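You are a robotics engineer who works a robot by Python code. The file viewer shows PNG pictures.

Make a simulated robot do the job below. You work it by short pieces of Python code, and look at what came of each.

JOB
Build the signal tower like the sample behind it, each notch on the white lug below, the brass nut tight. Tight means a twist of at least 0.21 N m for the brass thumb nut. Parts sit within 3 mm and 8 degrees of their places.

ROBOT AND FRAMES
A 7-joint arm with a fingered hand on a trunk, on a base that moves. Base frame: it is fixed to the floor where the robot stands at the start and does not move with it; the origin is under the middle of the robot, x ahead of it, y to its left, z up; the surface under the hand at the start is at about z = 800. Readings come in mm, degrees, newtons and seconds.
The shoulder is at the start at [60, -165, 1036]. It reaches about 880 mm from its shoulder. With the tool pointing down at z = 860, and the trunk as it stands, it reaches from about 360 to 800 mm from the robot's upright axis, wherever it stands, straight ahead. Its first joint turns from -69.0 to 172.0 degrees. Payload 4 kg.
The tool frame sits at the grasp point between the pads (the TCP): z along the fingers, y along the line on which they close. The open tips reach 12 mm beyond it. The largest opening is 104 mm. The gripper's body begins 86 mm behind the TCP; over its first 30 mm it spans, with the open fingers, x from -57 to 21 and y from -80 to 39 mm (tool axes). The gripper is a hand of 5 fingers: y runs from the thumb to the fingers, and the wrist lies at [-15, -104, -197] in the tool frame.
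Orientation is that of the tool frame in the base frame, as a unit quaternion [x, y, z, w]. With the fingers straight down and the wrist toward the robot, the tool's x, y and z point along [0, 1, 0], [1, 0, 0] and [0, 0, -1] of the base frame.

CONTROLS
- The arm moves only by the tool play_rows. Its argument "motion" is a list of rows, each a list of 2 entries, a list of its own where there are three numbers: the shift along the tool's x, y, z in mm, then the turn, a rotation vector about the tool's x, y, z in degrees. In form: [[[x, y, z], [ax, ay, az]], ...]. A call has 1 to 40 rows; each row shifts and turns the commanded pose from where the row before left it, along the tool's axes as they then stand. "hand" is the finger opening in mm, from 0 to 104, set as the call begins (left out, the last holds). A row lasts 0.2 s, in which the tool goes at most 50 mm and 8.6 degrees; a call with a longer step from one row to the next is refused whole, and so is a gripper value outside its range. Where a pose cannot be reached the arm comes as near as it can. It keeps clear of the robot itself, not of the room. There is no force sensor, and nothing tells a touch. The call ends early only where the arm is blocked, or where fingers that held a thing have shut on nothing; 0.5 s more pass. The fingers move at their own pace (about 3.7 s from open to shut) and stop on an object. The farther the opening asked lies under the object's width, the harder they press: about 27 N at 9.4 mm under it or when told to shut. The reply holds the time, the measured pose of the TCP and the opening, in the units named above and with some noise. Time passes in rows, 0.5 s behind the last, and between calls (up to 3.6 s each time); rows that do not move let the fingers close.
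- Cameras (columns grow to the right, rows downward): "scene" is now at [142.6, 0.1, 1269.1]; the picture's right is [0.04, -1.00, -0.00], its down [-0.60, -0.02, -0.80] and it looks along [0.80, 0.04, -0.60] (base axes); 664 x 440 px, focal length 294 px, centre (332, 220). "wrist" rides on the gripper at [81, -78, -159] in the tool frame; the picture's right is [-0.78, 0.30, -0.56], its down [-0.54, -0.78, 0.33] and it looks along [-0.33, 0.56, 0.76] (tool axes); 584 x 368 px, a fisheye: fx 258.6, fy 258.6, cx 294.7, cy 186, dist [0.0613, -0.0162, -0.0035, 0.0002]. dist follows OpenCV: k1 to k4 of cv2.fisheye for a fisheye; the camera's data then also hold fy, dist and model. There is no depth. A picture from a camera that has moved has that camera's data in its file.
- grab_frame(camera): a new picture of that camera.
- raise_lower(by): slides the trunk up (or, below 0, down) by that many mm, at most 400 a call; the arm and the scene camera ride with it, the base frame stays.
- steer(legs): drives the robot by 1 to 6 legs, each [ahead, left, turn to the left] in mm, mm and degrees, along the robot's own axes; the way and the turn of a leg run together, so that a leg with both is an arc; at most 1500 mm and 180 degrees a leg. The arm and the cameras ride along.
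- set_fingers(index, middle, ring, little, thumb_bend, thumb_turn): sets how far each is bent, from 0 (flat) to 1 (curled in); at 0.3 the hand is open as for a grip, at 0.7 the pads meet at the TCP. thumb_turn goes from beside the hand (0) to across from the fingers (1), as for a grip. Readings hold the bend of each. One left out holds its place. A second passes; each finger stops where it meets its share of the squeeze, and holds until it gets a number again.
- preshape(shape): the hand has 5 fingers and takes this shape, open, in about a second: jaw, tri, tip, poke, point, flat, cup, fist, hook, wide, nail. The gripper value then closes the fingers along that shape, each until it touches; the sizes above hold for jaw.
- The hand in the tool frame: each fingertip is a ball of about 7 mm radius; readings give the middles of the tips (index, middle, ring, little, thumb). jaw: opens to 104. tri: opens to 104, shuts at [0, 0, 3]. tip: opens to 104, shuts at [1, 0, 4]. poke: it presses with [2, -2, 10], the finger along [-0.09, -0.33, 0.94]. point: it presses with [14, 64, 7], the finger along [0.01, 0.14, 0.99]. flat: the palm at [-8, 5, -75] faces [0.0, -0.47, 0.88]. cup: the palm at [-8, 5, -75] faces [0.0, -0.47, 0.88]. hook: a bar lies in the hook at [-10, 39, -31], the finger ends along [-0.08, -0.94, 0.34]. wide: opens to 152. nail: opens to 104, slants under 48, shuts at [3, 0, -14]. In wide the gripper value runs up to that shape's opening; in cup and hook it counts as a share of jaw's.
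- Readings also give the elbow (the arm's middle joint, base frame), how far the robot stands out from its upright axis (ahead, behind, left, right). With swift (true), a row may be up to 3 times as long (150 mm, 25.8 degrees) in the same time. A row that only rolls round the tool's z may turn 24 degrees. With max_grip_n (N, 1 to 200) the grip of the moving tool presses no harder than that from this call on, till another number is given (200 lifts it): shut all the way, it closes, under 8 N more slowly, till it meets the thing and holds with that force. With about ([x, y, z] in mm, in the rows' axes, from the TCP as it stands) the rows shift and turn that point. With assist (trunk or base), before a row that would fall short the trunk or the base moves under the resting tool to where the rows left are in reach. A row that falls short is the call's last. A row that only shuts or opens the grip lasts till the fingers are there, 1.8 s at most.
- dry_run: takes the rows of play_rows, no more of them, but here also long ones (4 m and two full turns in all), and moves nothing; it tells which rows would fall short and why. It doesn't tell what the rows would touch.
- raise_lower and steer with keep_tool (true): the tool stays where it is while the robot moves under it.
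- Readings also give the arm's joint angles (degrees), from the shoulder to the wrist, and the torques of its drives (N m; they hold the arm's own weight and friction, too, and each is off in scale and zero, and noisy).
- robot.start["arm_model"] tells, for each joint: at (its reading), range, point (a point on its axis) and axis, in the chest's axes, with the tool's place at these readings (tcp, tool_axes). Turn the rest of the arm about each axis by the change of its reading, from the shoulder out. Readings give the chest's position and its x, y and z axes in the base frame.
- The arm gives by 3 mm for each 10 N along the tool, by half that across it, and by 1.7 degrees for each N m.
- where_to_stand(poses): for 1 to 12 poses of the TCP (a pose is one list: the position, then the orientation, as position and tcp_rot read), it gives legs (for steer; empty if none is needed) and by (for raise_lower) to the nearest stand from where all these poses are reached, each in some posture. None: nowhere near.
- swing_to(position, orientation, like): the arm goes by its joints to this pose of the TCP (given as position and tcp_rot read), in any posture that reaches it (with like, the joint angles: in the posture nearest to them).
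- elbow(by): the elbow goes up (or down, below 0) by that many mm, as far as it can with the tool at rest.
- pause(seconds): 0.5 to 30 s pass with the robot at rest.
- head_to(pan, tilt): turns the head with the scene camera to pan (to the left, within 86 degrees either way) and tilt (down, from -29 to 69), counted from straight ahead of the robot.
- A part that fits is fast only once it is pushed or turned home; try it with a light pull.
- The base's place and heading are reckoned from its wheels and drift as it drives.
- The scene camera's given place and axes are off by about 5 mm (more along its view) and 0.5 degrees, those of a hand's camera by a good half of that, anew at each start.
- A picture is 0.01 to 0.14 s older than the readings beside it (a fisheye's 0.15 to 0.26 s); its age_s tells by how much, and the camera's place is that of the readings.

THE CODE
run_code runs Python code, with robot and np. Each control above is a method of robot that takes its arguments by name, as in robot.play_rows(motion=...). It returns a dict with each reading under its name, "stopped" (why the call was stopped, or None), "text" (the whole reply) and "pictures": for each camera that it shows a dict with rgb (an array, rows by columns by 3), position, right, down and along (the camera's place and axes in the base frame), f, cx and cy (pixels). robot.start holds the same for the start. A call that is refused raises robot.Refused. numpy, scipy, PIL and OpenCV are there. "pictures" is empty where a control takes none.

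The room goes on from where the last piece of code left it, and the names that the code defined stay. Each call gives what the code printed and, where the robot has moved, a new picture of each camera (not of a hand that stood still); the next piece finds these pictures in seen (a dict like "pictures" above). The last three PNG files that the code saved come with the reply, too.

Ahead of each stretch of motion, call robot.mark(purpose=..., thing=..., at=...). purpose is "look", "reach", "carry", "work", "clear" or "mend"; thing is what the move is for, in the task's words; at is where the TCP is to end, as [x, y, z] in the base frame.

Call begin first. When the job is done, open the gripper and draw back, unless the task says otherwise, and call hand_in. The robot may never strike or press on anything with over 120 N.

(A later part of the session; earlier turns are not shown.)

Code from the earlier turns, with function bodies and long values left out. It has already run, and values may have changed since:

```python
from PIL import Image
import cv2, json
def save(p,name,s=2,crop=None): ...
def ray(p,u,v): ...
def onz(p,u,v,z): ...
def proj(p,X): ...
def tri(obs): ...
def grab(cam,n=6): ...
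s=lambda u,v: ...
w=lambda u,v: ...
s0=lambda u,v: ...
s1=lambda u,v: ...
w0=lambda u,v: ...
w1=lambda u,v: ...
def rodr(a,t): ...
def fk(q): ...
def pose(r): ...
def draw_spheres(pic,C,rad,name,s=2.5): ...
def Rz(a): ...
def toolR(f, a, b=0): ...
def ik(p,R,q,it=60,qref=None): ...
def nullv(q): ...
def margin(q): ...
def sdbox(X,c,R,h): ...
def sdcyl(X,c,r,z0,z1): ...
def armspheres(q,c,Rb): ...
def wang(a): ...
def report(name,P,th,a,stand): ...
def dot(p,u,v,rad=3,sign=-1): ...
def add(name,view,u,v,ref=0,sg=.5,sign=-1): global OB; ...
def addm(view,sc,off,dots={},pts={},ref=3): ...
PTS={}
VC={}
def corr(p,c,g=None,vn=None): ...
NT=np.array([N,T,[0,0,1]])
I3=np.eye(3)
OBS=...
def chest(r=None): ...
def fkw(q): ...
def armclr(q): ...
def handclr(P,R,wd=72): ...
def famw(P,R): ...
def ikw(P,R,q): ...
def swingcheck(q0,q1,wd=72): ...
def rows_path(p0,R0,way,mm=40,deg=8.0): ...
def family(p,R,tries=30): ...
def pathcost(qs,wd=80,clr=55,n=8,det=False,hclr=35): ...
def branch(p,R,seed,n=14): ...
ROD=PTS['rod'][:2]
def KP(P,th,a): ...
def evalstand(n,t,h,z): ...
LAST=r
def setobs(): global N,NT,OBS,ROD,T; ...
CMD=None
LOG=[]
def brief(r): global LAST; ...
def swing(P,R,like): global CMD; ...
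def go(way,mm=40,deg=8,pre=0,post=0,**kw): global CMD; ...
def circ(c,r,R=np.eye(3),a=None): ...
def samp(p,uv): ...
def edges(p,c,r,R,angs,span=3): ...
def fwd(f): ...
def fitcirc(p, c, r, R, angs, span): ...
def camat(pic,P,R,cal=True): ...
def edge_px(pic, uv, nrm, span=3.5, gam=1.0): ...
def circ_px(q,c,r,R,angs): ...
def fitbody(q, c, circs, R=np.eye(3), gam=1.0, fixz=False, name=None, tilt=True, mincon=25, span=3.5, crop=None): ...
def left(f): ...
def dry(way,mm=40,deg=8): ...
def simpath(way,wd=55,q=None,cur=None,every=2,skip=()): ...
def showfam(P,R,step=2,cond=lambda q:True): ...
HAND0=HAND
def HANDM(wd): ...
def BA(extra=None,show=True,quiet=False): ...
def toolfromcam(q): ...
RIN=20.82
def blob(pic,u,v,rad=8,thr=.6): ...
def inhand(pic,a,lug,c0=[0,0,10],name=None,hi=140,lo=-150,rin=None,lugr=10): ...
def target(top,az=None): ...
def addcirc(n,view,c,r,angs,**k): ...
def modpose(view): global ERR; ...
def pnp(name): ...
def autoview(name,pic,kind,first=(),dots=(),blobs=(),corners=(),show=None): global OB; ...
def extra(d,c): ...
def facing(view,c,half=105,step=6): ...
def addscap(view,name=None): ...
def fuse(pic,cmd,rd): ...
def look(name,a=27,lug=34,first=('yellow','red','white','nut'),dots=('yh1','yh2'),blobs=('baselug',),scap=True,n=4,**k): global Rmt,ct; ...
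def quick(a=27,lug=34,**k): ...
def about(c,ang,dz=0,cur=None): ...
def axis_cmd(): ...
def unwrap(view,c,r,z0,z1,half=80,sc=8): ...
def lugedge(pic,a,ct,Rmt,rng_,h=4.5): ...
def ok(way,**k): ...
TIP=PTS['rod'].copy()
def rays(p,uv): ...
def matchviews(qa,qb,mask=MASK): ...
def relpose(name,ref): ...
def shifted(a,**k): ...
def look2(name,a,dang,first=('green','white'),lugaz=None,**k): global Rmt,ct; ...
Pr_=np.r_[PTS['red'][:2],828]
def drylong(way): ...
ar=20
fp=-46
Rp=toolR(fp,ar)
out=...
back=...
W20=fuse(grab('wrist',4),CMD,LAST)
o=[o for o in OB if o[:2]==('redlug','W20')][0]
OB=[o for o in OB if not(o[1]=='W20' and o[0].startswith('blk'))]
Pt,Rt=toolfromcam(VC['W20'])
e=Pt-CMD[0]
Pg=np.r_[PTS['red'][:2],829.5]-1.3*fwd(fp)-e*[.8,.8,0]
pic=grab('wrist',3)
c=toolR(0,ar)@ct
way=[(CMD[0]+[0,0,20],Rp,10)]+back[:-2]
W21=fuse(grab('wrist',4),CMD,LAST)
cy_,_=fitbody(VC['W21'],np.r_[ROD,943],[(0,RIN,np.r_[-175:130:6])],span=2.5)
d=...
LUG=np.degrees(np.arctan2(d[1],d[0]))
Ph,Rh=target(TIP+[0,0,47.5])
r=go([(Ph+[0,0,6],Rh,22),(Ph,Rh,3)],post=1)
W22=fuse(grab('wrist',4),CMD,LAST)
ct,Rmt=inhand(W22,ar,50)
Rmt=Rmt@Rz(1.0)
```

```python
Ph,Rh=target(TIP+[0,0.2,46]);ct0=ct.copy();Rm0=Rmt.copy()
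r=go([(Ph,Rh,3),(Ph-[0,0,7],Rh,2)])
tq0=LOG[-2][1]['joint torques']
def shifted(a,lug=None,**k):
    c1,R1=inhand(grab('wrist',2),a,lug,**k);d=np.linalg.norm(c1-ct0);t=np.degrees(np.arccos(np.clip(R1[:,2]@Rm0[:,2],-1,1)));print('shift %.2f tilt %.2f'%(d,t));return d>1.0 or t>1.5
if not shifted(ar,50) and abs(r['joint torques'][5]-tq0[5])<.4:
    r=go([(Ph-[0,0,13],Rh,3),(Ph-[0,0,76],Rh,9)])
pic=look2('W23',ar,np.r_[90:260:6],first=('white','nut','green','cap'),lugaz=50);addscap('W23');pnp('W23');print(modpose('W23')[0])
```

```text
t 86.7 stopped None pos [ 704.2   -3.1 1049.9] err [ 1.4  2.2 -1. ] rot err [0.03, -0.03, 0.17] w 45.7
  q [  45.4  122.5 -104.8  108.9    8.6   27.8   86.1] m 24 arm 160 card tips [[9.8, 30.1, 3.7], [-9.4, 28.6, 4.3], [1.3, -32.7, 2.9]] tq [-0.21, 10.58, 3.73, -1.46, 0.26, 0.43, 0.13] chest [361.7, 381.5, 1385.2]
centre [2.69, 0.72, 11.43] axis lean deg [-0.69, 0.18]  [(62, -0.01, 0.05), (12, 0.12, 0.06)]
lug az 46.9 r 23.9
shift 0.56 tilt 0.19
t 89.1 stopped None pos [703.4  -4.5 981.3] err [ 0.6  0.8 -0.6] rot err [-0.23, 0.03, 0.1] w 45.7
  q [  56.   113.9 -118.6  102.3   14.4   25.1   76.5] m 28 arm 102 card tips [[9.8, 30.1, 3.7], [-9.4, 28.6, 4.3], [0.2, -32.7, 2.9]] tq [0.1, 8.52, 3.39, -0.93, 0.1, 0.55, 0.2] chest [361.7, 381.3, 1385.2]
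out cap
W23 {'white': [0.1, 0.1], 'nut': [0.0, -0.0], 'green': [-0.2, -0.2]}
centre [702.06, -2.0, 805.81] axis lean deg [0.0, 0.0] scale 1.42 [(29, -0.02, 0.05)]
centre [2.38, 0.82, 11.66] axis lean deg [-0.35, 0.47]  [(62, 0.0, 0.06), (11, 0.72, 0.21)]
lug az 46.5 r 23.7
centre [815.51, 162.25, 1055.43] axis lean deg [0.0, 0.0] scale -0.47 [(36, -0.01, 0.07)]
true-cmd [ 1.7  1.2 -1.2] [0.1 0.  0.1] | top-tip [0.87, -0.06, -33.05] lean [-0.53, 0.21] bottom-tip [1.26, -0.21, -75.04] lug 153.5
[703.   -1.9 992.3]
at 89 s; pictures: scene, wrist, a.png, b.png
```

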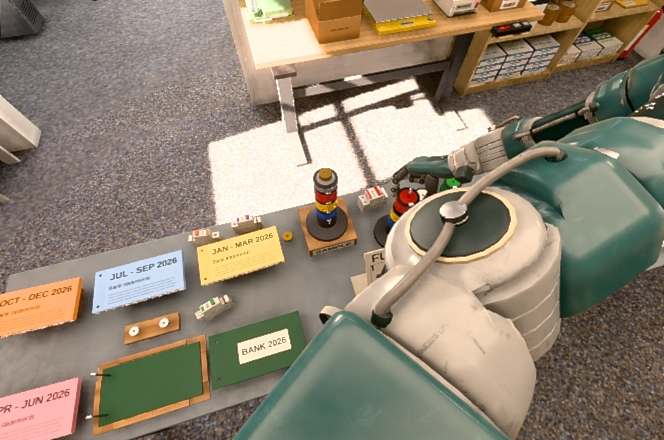

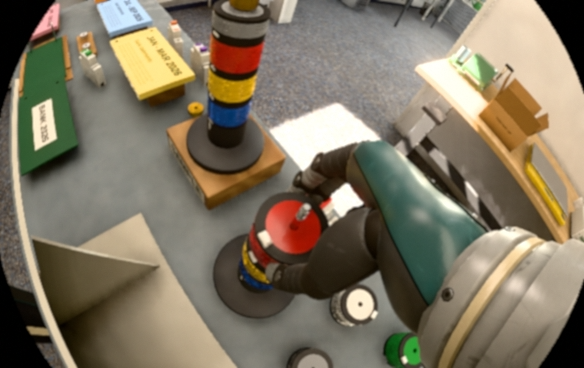

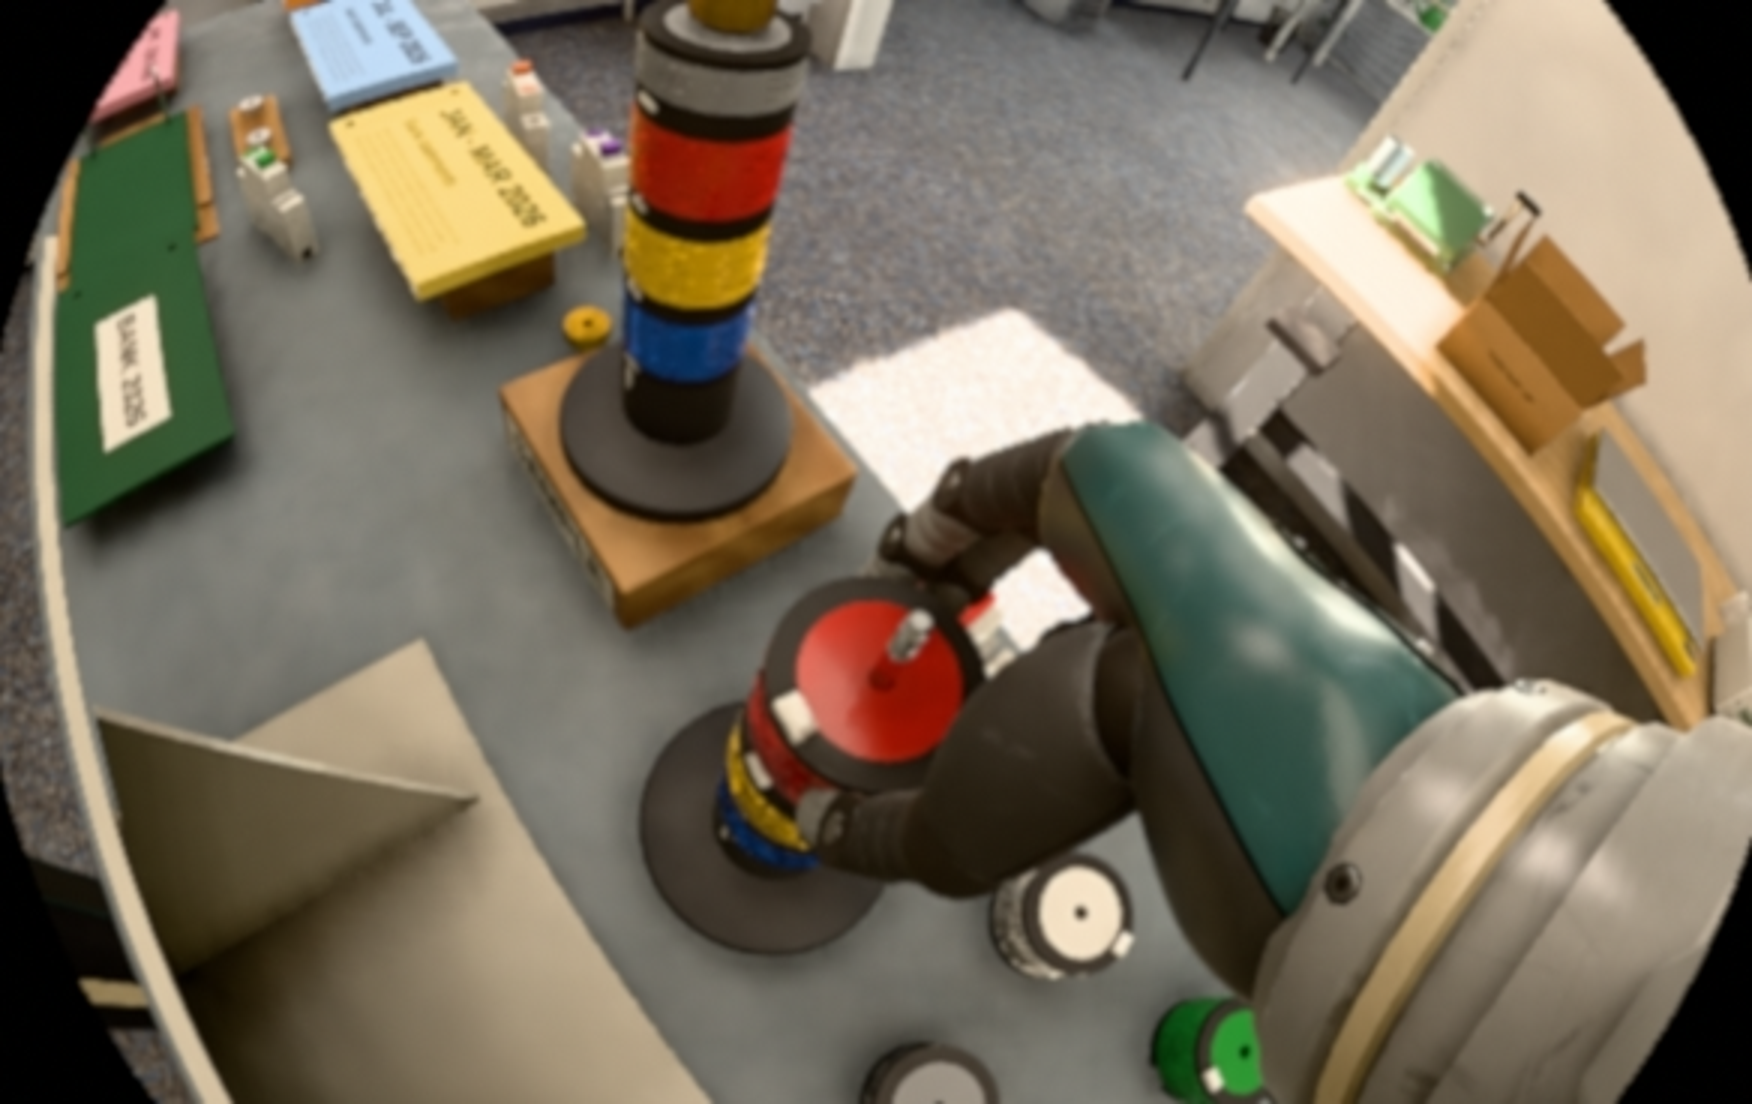

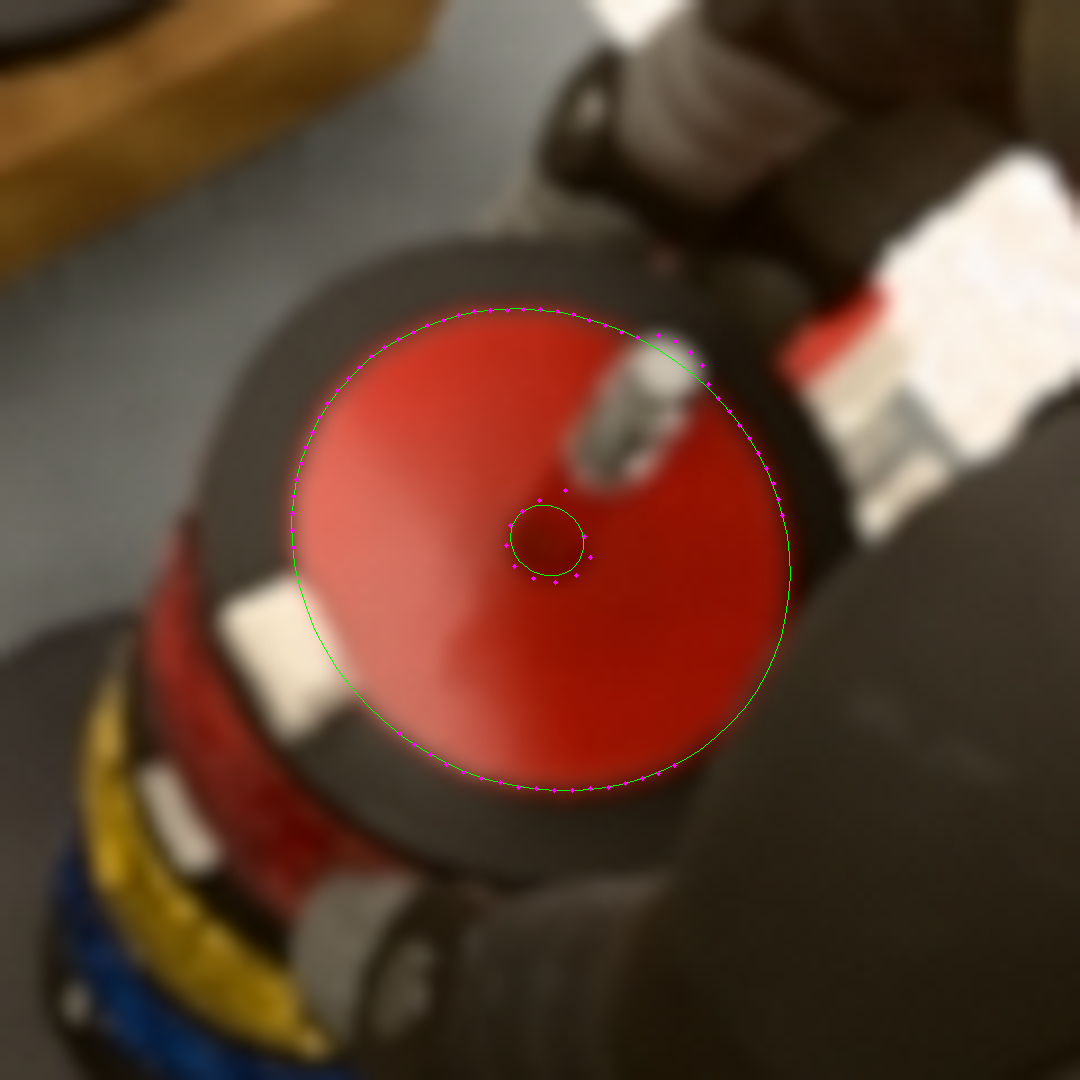

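```python
P,R=about(axis_cmd(),0.3,-8.8)
r=go([(P-[.5,0,0],R)],mm=2.5)
pic=look2('W24',ar,np.r_[90:260:6],first=('white','nut','green'),lugaz=50);pnp('W24');print(modpose('W24')[0])
HAND=HAND0
Pc=np.r_[PTS['cap'][:2],815]
for a,f in((10,160),(10,185),(10,210),(10,235)):
    print(a,f,handclr(Pc,toolR(f,a),70));showfam(Pc,toolR(f,a),4,lambda q:q[5]>0 and q[2]<-60)
```

```text
t 90.1 stopped None pos [702.7  -5.  972.5] err [ 0.4  0.3 -0.6] rot err [-0.17, 0.12, -0.19] w 45.7
  q [  59.5  113.2 -122.   101.2   13.7   24.9   76.5] m 25 arm 94 card tips [[9.8, 30.1, 3.7], [-9.4, 28.6, 4.3], [0.2, -32.7, 2.9]] tq [-0.04, 7.99, 3.82, -1.54, 0.04, 0.49, 0.12] chest [361.8, 381.4, 1385.4]
W24 {'white': [-0.1, 0.1], 'nut': [0.0, -0.1], 'green': [0.1, -0.0]}
centre [702.37, -2.81, 805.81] axis lean deg [0.0, 0.0] scale 1.25 [(29, -0.02, 0.1)]
centre [2.29, 0.74, 11.53] axis lean deg [-0.61, 0.6]  [(61, 0.0, 0.05), (12, 0.62, 0.19)]
lug az 46.6 r 23.9
true-cmd [0.5 0.7 0.9] [-0.2  0.  -0.2] | top-tip [-0.71, -0.52, -39.95] lean [-0.58, 0.24] bottom-tip [-0.29, -0.7, -81.95] lug 153.6
[701.4  -2.4 985.4]
10 160 {'card': 54, 'sample': 248, 'block': 200, 'ypad': 406, 'cover': 417, 'gbrk': 561, 'rbrk': 83, 'rod': 80}
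[ 162.  132. -144.   29.  -96.   91.   53.] m 2 clr 0 card elb [ 487.  125. 1170.]
[ 166.  135. -132.   29. -111.   95.   52.] m 4 clr -4 card elb [ 489.  136. 1159.]
[  10.   68. -110.   29.   27.   76.   31.] m 26 clr 57 card elb [ 573.  125. 1240.]
[ -2.  68. -79.  29.   7.  74.  36.] m 26 clr 50 card elb [ 555.  112. 1240.]
10 185 {'card': 87, 'sample': 231, 'block': 187, 'ypad': 392, 'cover': 414, 'gbrk': 551, 'rbrk': 81, 'rod': 65}
[  26.   63. -144.   25.   32.   81.   16.] m 3 clr 84 card elb [ 600.  158. 1228.]
[  18.   66. -113.   25.    9.   80.   21.] m 23 clr 79 card elb [ 587.  142. 1232.]
[  7.  66. -82.  25. -13.  80.  25.] m 23 clr 72 card elb [ 571.  130. 1231.]
10 210 {'card': 124, 'sample': 230, 'block': 179, 'ypad': 383, 'cover': 398, 'gbrk': 539, 'rbrk': 92, 'rod': 59}
[  38.   64. -143.   34.    7.   74.    4.] m 3 clr 94 rod elb [ 623.  168. 1250.]
[  26.   68. -113.   34.  -15.   74.   11.] m 32 clr 99 rod elb [ 604.  146. 1252.]
[ 12.  69. -81.  34. -34.  77.  16.] m 32 clr 92 card elb [ 585.  131. 1246.]
10 235 {'card': 129, 'sample': 237, 'block': 187, 'ypad': 388, 'cover': 394, 'gbrk': 541, 'rbrk': 93, 'rod': 68}
[  50.   67. -144.   48.  -19.   63.   -1.] m 3 clr 77 rod elb [ 638.  169. 1280.]
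[  35.   71. -114.   48.  -38.   66.    6.] m 33 clr 80 rod elb [ 615.  144. 1277.]
[ 16.  72. -82.  48. -54.  71.  11.] m 44 clr 80 rod elb [ 592.  126. 1268.]
at 90 s; pictures: scene, wrist, a.png, b.png
```

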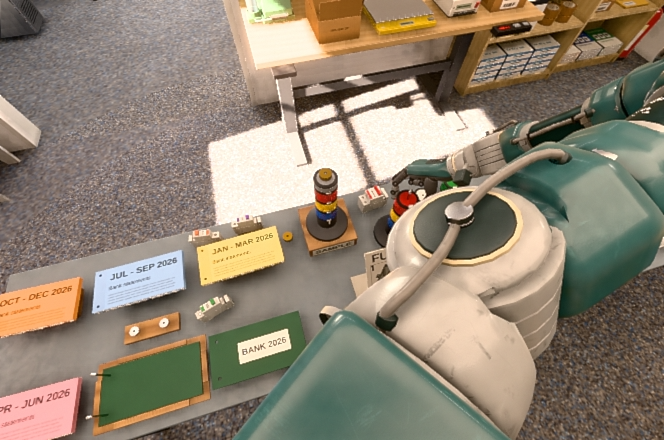

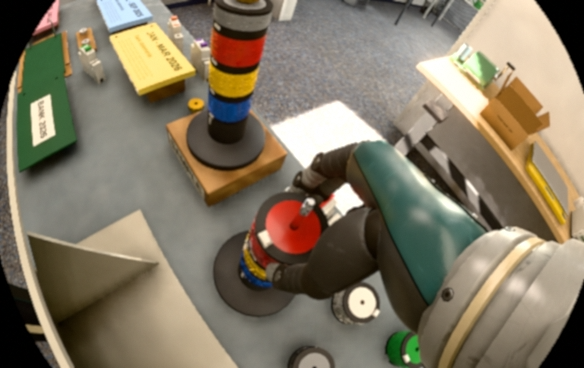

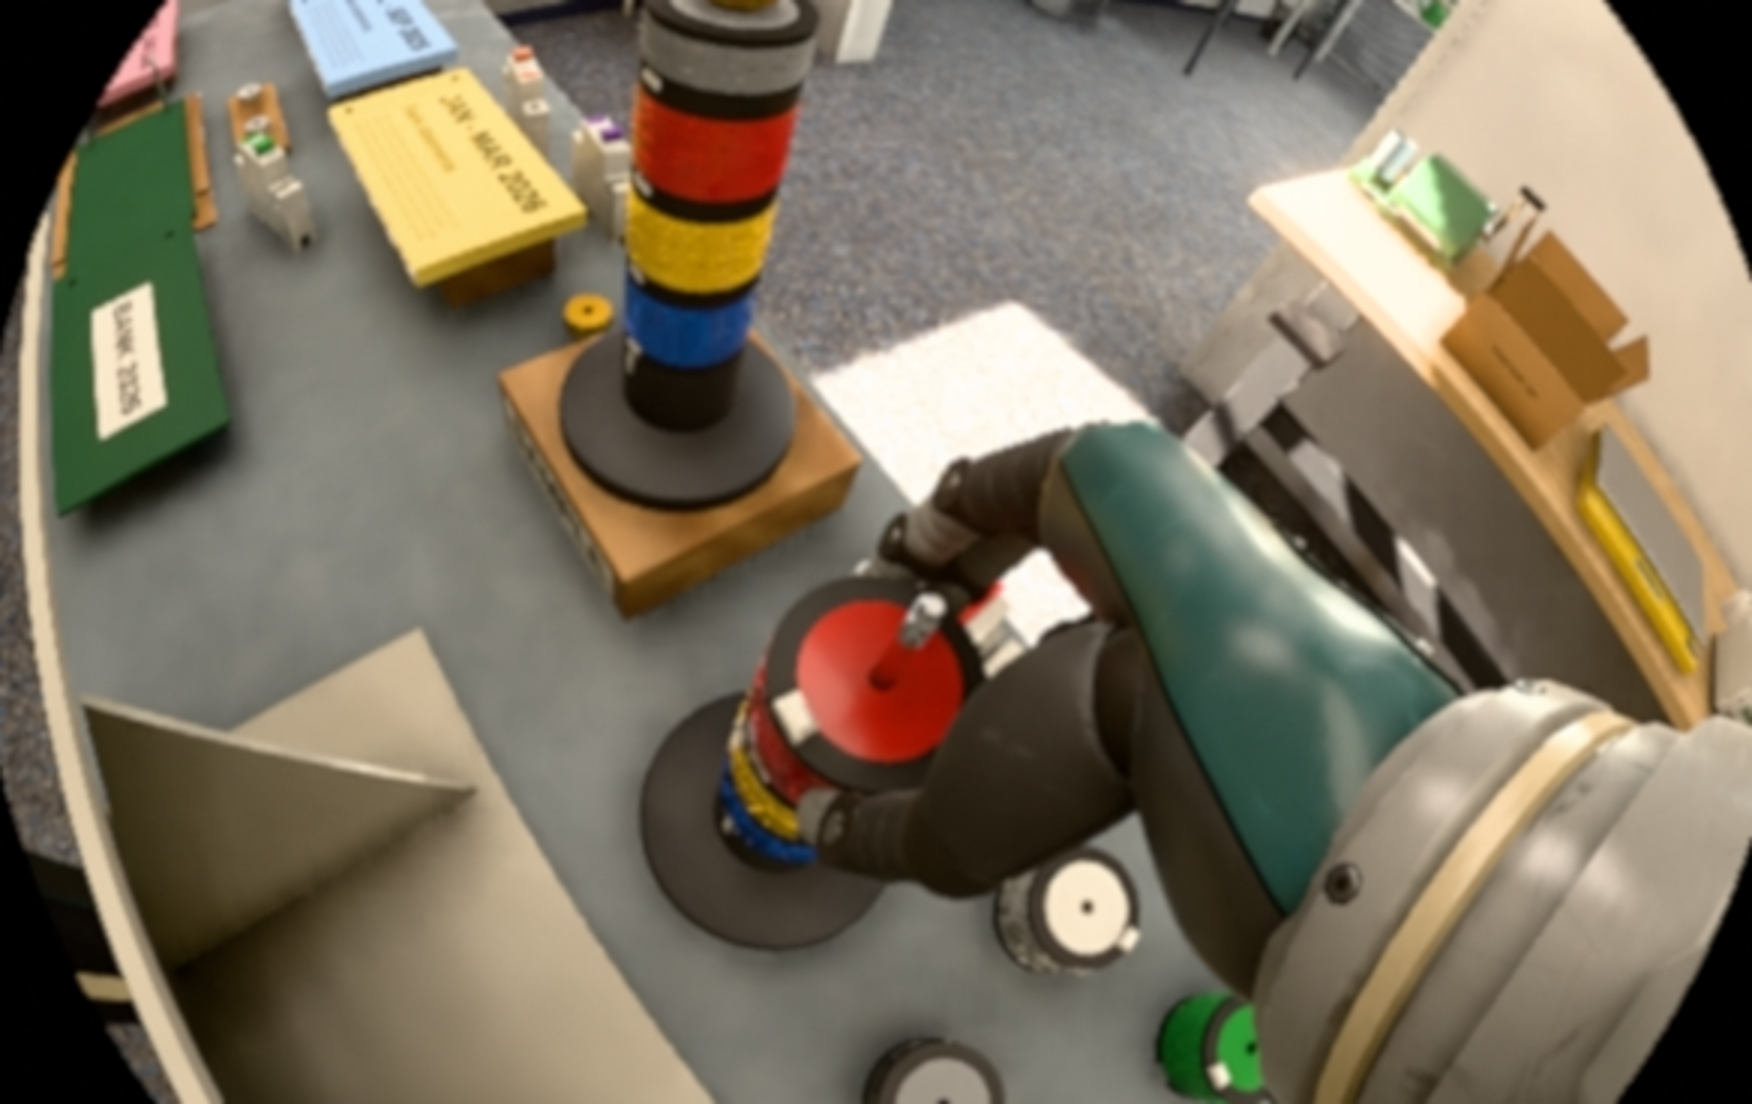

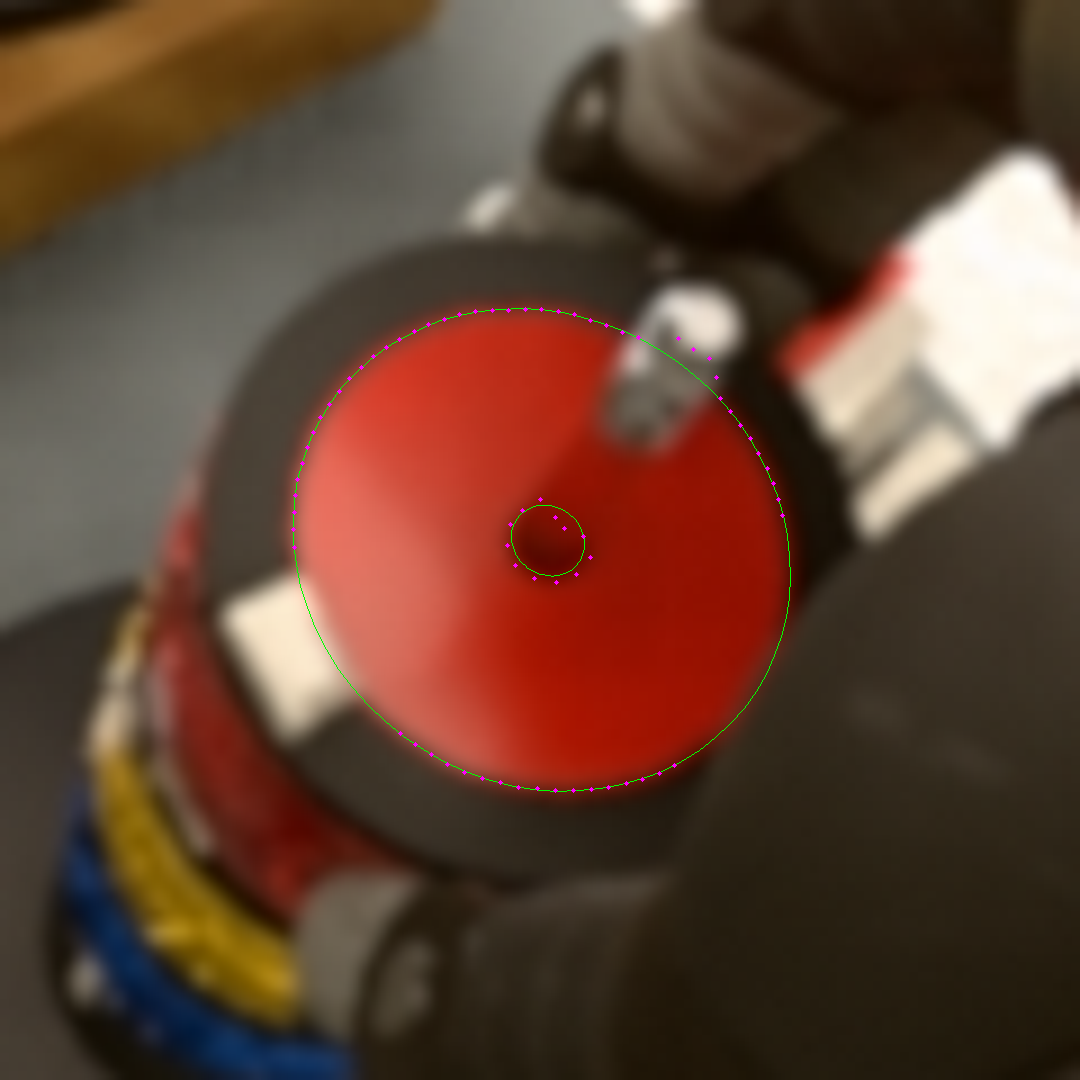

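```python
def ringview(view,c,z0,z1,sz=34,sc=9,g=.7):
    q=VC[view];k=q['f']/np.linalg.norm(np.r_[c[:2],z0]-q['position']);h=int(42*k)+2;sc=600/(2*h);u0=(proj(q,np.r_[c[:2],(z0+z1)/2])-h).astype(int)
    im=np.array(Image.fromarray((255*(q['rgb']/255.)**g).astype(np.uint8)).crop((*u0,*(u0+2*h))).resize((600,600),Image.BICUBIC))
    for a in range(0,360,20):
        p1,p2,p3=[tuple(((proj(q,np.r_[c[:2],z0]+r_*fwd(a))-u0)*sc).astype(int).tolist()) for r_ in(30,32.5,35.5)]
        cv2.line(im,p1,p2,(255,0,255),1);cv2.putText(im,str(a),(p3[0]-12,p3[1]+4),0,.42,(255,0,255))
    cv2.putText(im,view,(5,20),0,.7,(0,255,0));return im
ims=[ringview('W20',PTS['red'],799,841),ringview('W19',PTS['green'],799,841)]+[ringview(v,PTS['cap'],799,824) for v in('W14','W16','W19','W20')]
Image.fromarray(np.vstack([np.hstack(ims[:3]),np.hstack(ims[3:])])).save('a.png')
```

```text
at 90 s; pictures: a.png
```

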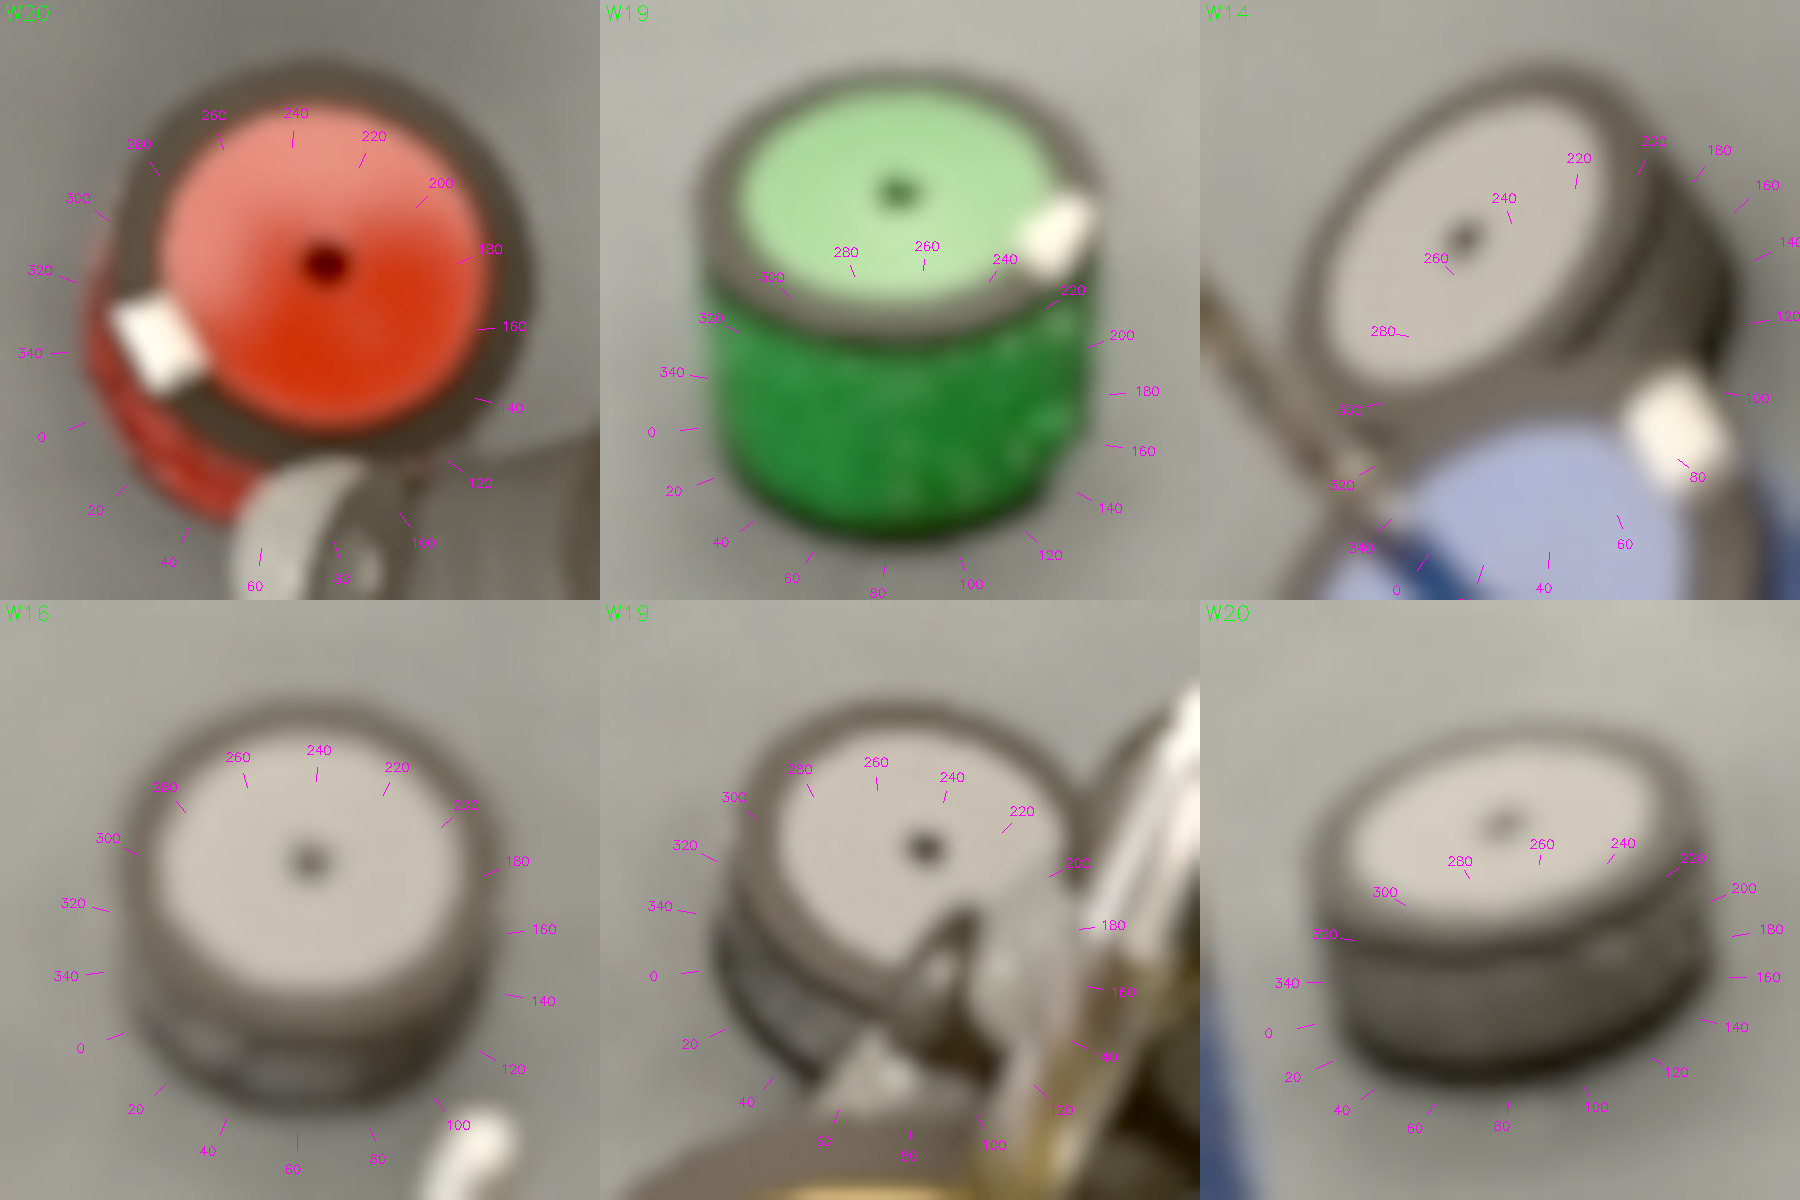

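```python
OBS['tower']=lambda X:sdcyl(X,ROD,28,800,990)
OBS['white']=lambda X:sdcyl(X,PTS['white'][:2],28,800,846)
gz=NT@onz(VC['W16'],825/3,514/3,803);print('gusset',gz)
OBS['gusset']=lambda X:sdbox(X@NT.T,np.array([gz[0]-60,gz[1],880]),I3,np.array([60,3,90]))
f0=105;ac=10;fc=180;Rc_=toolR(fc,ac)
way=[(CMD[0]+[0,0,12]-25*fwd(f0),CMD[1],14),(CMD[0]+[0,0,25]-75*fwd(f0),toolR(115,18),30),(NT.T@[668,65,965],toolR(150,13)),(Pc+[0,0,45],Rc_,25)]
q=simpath(way,68,every=2);assert ok(way)
robot.mark(purpose="clear",thing="red module",at=way[1][0].tolist())
r=go([],pre=1,hand=70)
robot.mark(purpose="reach",thing="grey cap",at=Pc.tolist())
r=go(way[:3])
simpath(way[3:]+[(Pc,Rc_)],68,every=3)
W25=fuse(grab('wrist',4),CMD,LAST);save(W25,'a.png',3)
```

```text
gusset [563.7  21.3 803. ]
[680. 183. 977.] [  58.  113. -121.   99.   13.   27.   78.] m 26 tower 3 arm 99 card
[685. 176. 981.] [  57.  113. -120.   98.   13.   29.   79.] m 27 tower 4 arm 104 card
[689. 169. 985.] [  56.  113. -119.   96.   12.   30.   80.] m 28 tower 6 arm 109 card
[698. 154. 989.] [  54.  112. -117.   92.   10.   35.   81.] m 30 tower 14 arm 119 card
[706. 140. 994.] [  53.  111. -115.   88.    8.   39.   81.] m 31 tower 24 arm 130 card
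[715. 126. 998.] [  52.  110. -114.   84.    6.   43.   82.] m 33 tower 37 arm 141 card
[699. 105. 987.] [  54.  107. -118.   77.    3.   52.   73.] m 29 tower 28 arm 137 card
[684.  85. 976.] [  55.  104. -121.   72.    1.   59.   64.] m 25 tower 32 arm 134 card
[668.  65. 965.] [  55.  101. -125.   67.   -1.   65.   54.] m 21 tower 43 arm 132 card
[663.  60. 930.] [  55.   93. -134.   59.    4.   68.   41.] m 13 tower 44 arm 122 card
[657.  54. 895.] [  49.   83. -140.   52.   13.   71.   29.] m 6 tower 48 arm 118 card
[652.  49. 860.] [  40.   75. -141.   43.   19.   74.   19.] m 5 white 35 arm 111 card
14 every row is in reach
t 91.6 stopped None pos [703.   -5.2 972.5] err [ 0.7  0.1 -0.6] rot err [-0.06, 0.01, 0.05] w 72.4
  q [  59.3  113.1 -121.9  100.9   13.6   25.3   76.5] m 25 arm 94 card tips [[7.7, 41.9, 3.8], [-9.5, 42.5, 4.1], [0.1, -44.0, 3.4]] tq [0.22, 8.45, 3.56, -1.34, 0.1, 0.6, 0.15] chest [361.8, 381.5, 1385.4]
t 94.0 stopped None pos [ 660.6 -121.1  963. ] err [ 0.8  1.9 -2. ] rot err [-0.1, -0.25, 0.02] w 71.7
  q [  54.9  101.9 -124.5   67.7   -1.8   64.    53.5] m 22 arm 131 card tips [[7.7, 41.9, 3.8], [-9.5, 42.5, 4.1], [-0.1, -43.6, 3.4]] tq [0.48, 10.88, 2.19, -3.84, 0.31, 0.65, 0.22] chest [362.0, 381.0, 1385.3]
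[660.  57. 912.] [  53.   88. -138.   56.    8.   70.   35.] m 9 tower 46 arm 120 card
[652.  49. 860.] [  41.   75. -141.   44.   19.   74.   19.] m 5 white 35 arm 111 card
[652.  49. 838.] [  33.   70. -139.   36.   25.   77.   18.] m 7 white 24 arm 98 card
[652.  49. 815.] [  23.   64. -137.   25.   31.   81.   19.] m 9 white 20 arm 78 card
at 94 s; pictures: scene, wrist, a.png
```

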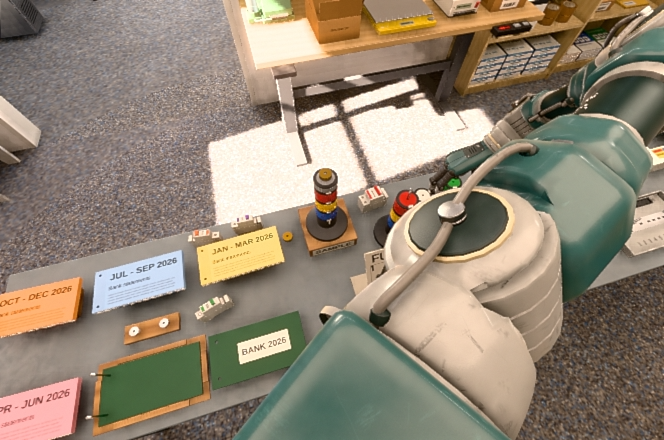

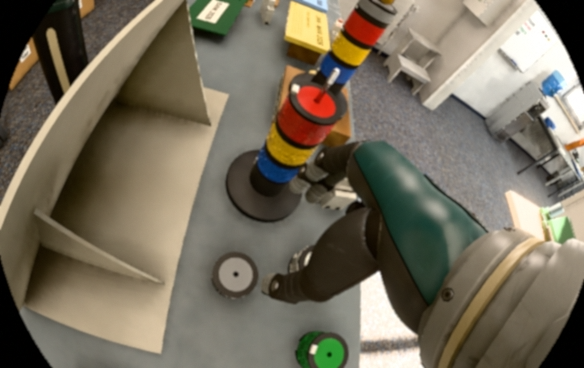

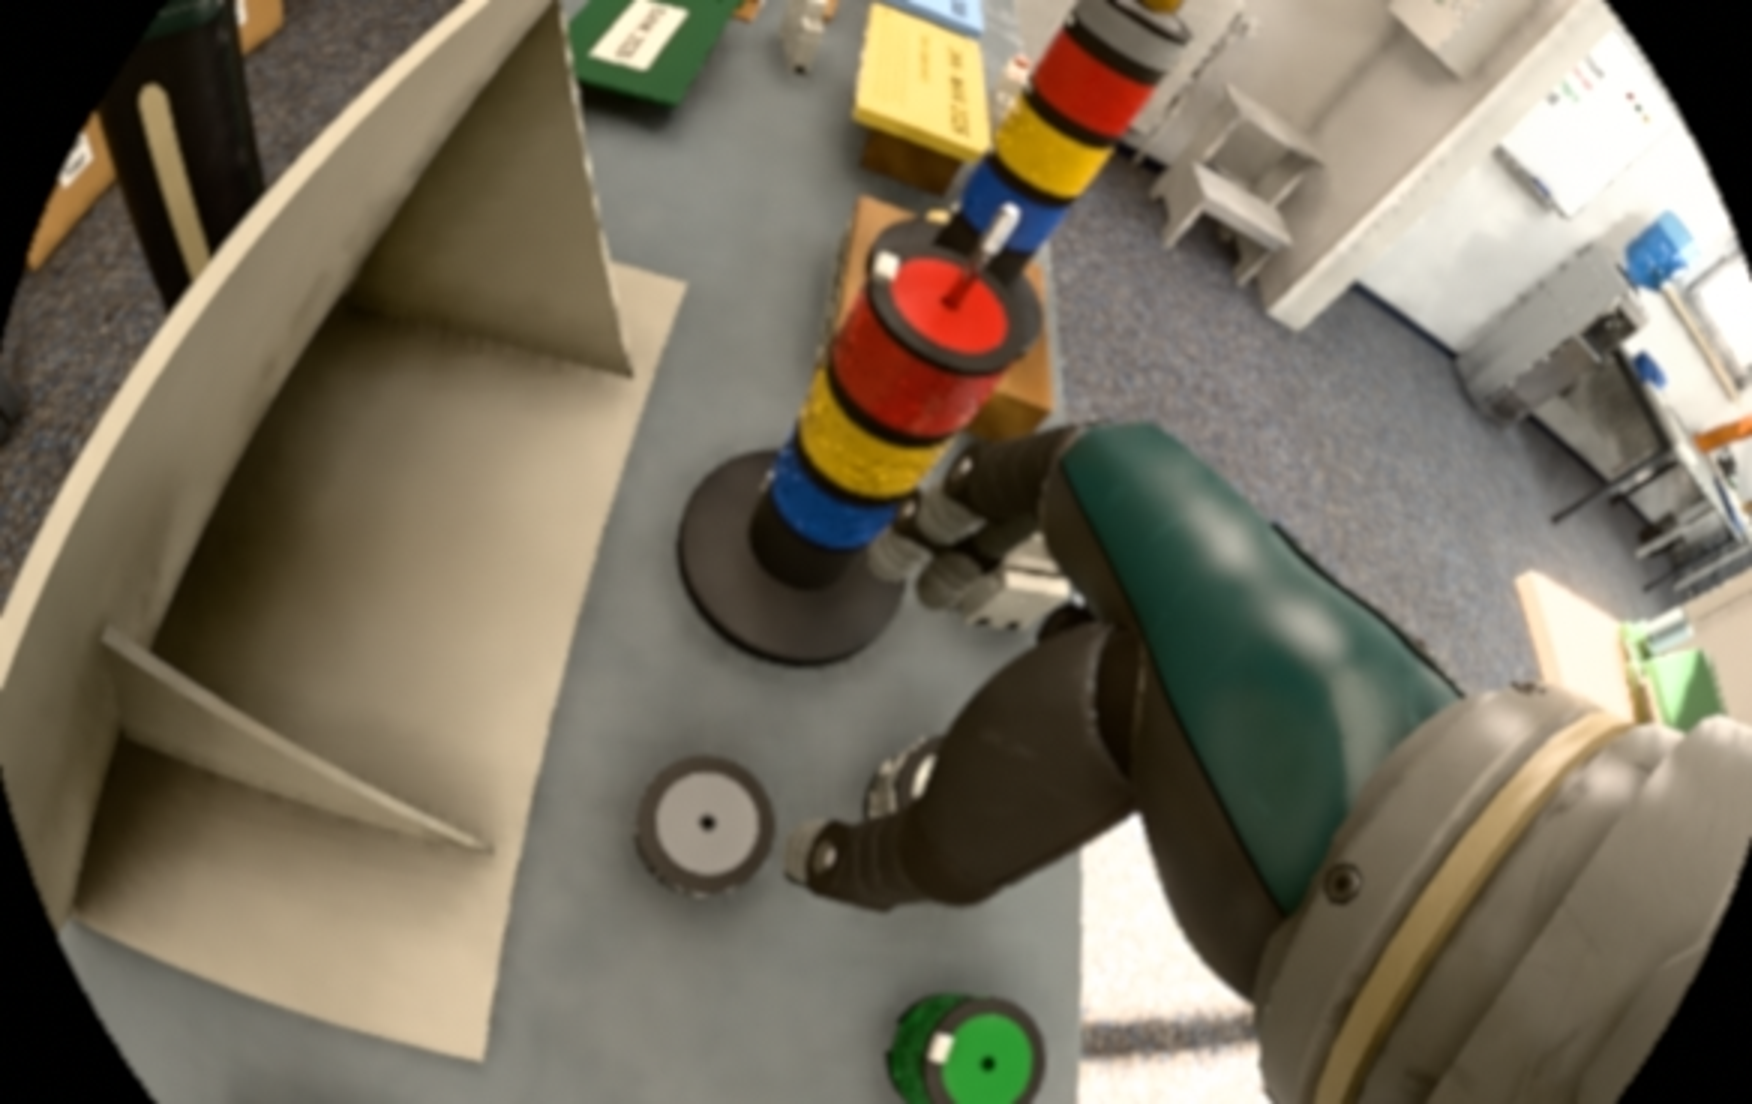

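```python
autoview('W25',W25,'w',['cap','green'],[],[],['foot','lab']);addcirc('disc','W25',PTS['disc'],60,np.r_[150:300:6]);pnp('W25')
Pt,Rt=toolfromcam(VC['W25']);e=Pt-CMD[0];print(e)
cr_,_=fitbody(VC['W25'],np.r_[ROD,985],[(0,RIN,np.r_[-175:50:6,100:130:6])],span=2.5)
for h in(2,4): d=onz(VC['W25'],*blob(W25,886/3,265/3,7,.65),985+h)-cr_;print('red lug',np.degrees(np.arctan2(d[1],d[0])),np.hypot(*d[:2]))
ac=0;fc=192;Rc_=toolR(fc,ac);Pc=np.r_[PTS['cap'][:2],816.5]-e*[.7,.7,0]
way=[(Pc+[0,0,32],Rc_,22)]
simpath(way+[(Pc,Rc_)],70,every=3);assert ok(way+[(Pc,Rc_)])
r=go(way)
W26=fuse(grab('wrist',6),CMD,LAST);save(W26,'a.png',3)
autoview('W26',W26,'w',['cap']);Image.fromarray(np.hstack([ringview('W25',PTS['cap'],799,824),ringview('W26',PTS['cap'],799,824)])).save('b.png')
```

```text
W25 {'cap': [0.2, 0.3], 'green': [-0.2, -0.2], 'foot': [-0.2, -0.3], 'lab': [0.2, 0.2]}
centre [700.36, -4.36, 805.81] axis lean deg [0.0, 0.0] scale -0.61 [(25, -0.01, 0.08)]
[ 1.7  0.8 -0.1]
centre [702.04, -0.7, 986.42] axis lean deg [-0.49, -0.66]  [(43, -0.0, 0.03)]
red lug 146.91928912974092 24.151967119802865
red lug 153.37510363149505 24.102194667694523
[660.  57. 907.] [  54.   88. -140.   57.   10.   69.   26.] m 7 card 41 arm 114 card
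[651.  48. 848.] [  41.   75. -142.   46.   21.   71.    1.] m 4 white 40 arm 100 card
[651.  48. 832.] [  35.   72. -141.   41.   25.   73.    0.] m 5 white 31 arm 92 card
[651.  48. 816.] [  30.   68. -140.   36.   29.   75.    0.] m 7 white 28 arm 84 card
7 every row is in reach
t 96.4 stopped None pos [ 639.  -133.8  848.2] err [ 0.   0.5 -0.3] rot err [-0.01, 0.11, -0.07] w 71.8
  q [  30.7   78.4 -124.3   47.5   10.9   69.1    4.9] m 22 arm 96 card tips [[7.7, 41.9, 3.8], [-9.5, 42.5, 4.1], [-0.1, -43.6, 3.4]] tq [2.75, 15.67, -0.73, -4.39, -0.08, 0.82, 0.17] chest [362.6, 382.0, 1384.7]
W26 {'cap': [-0.0, 0.0]}
at 96 s; pictures: scene, wrist, a.png, b.png
```

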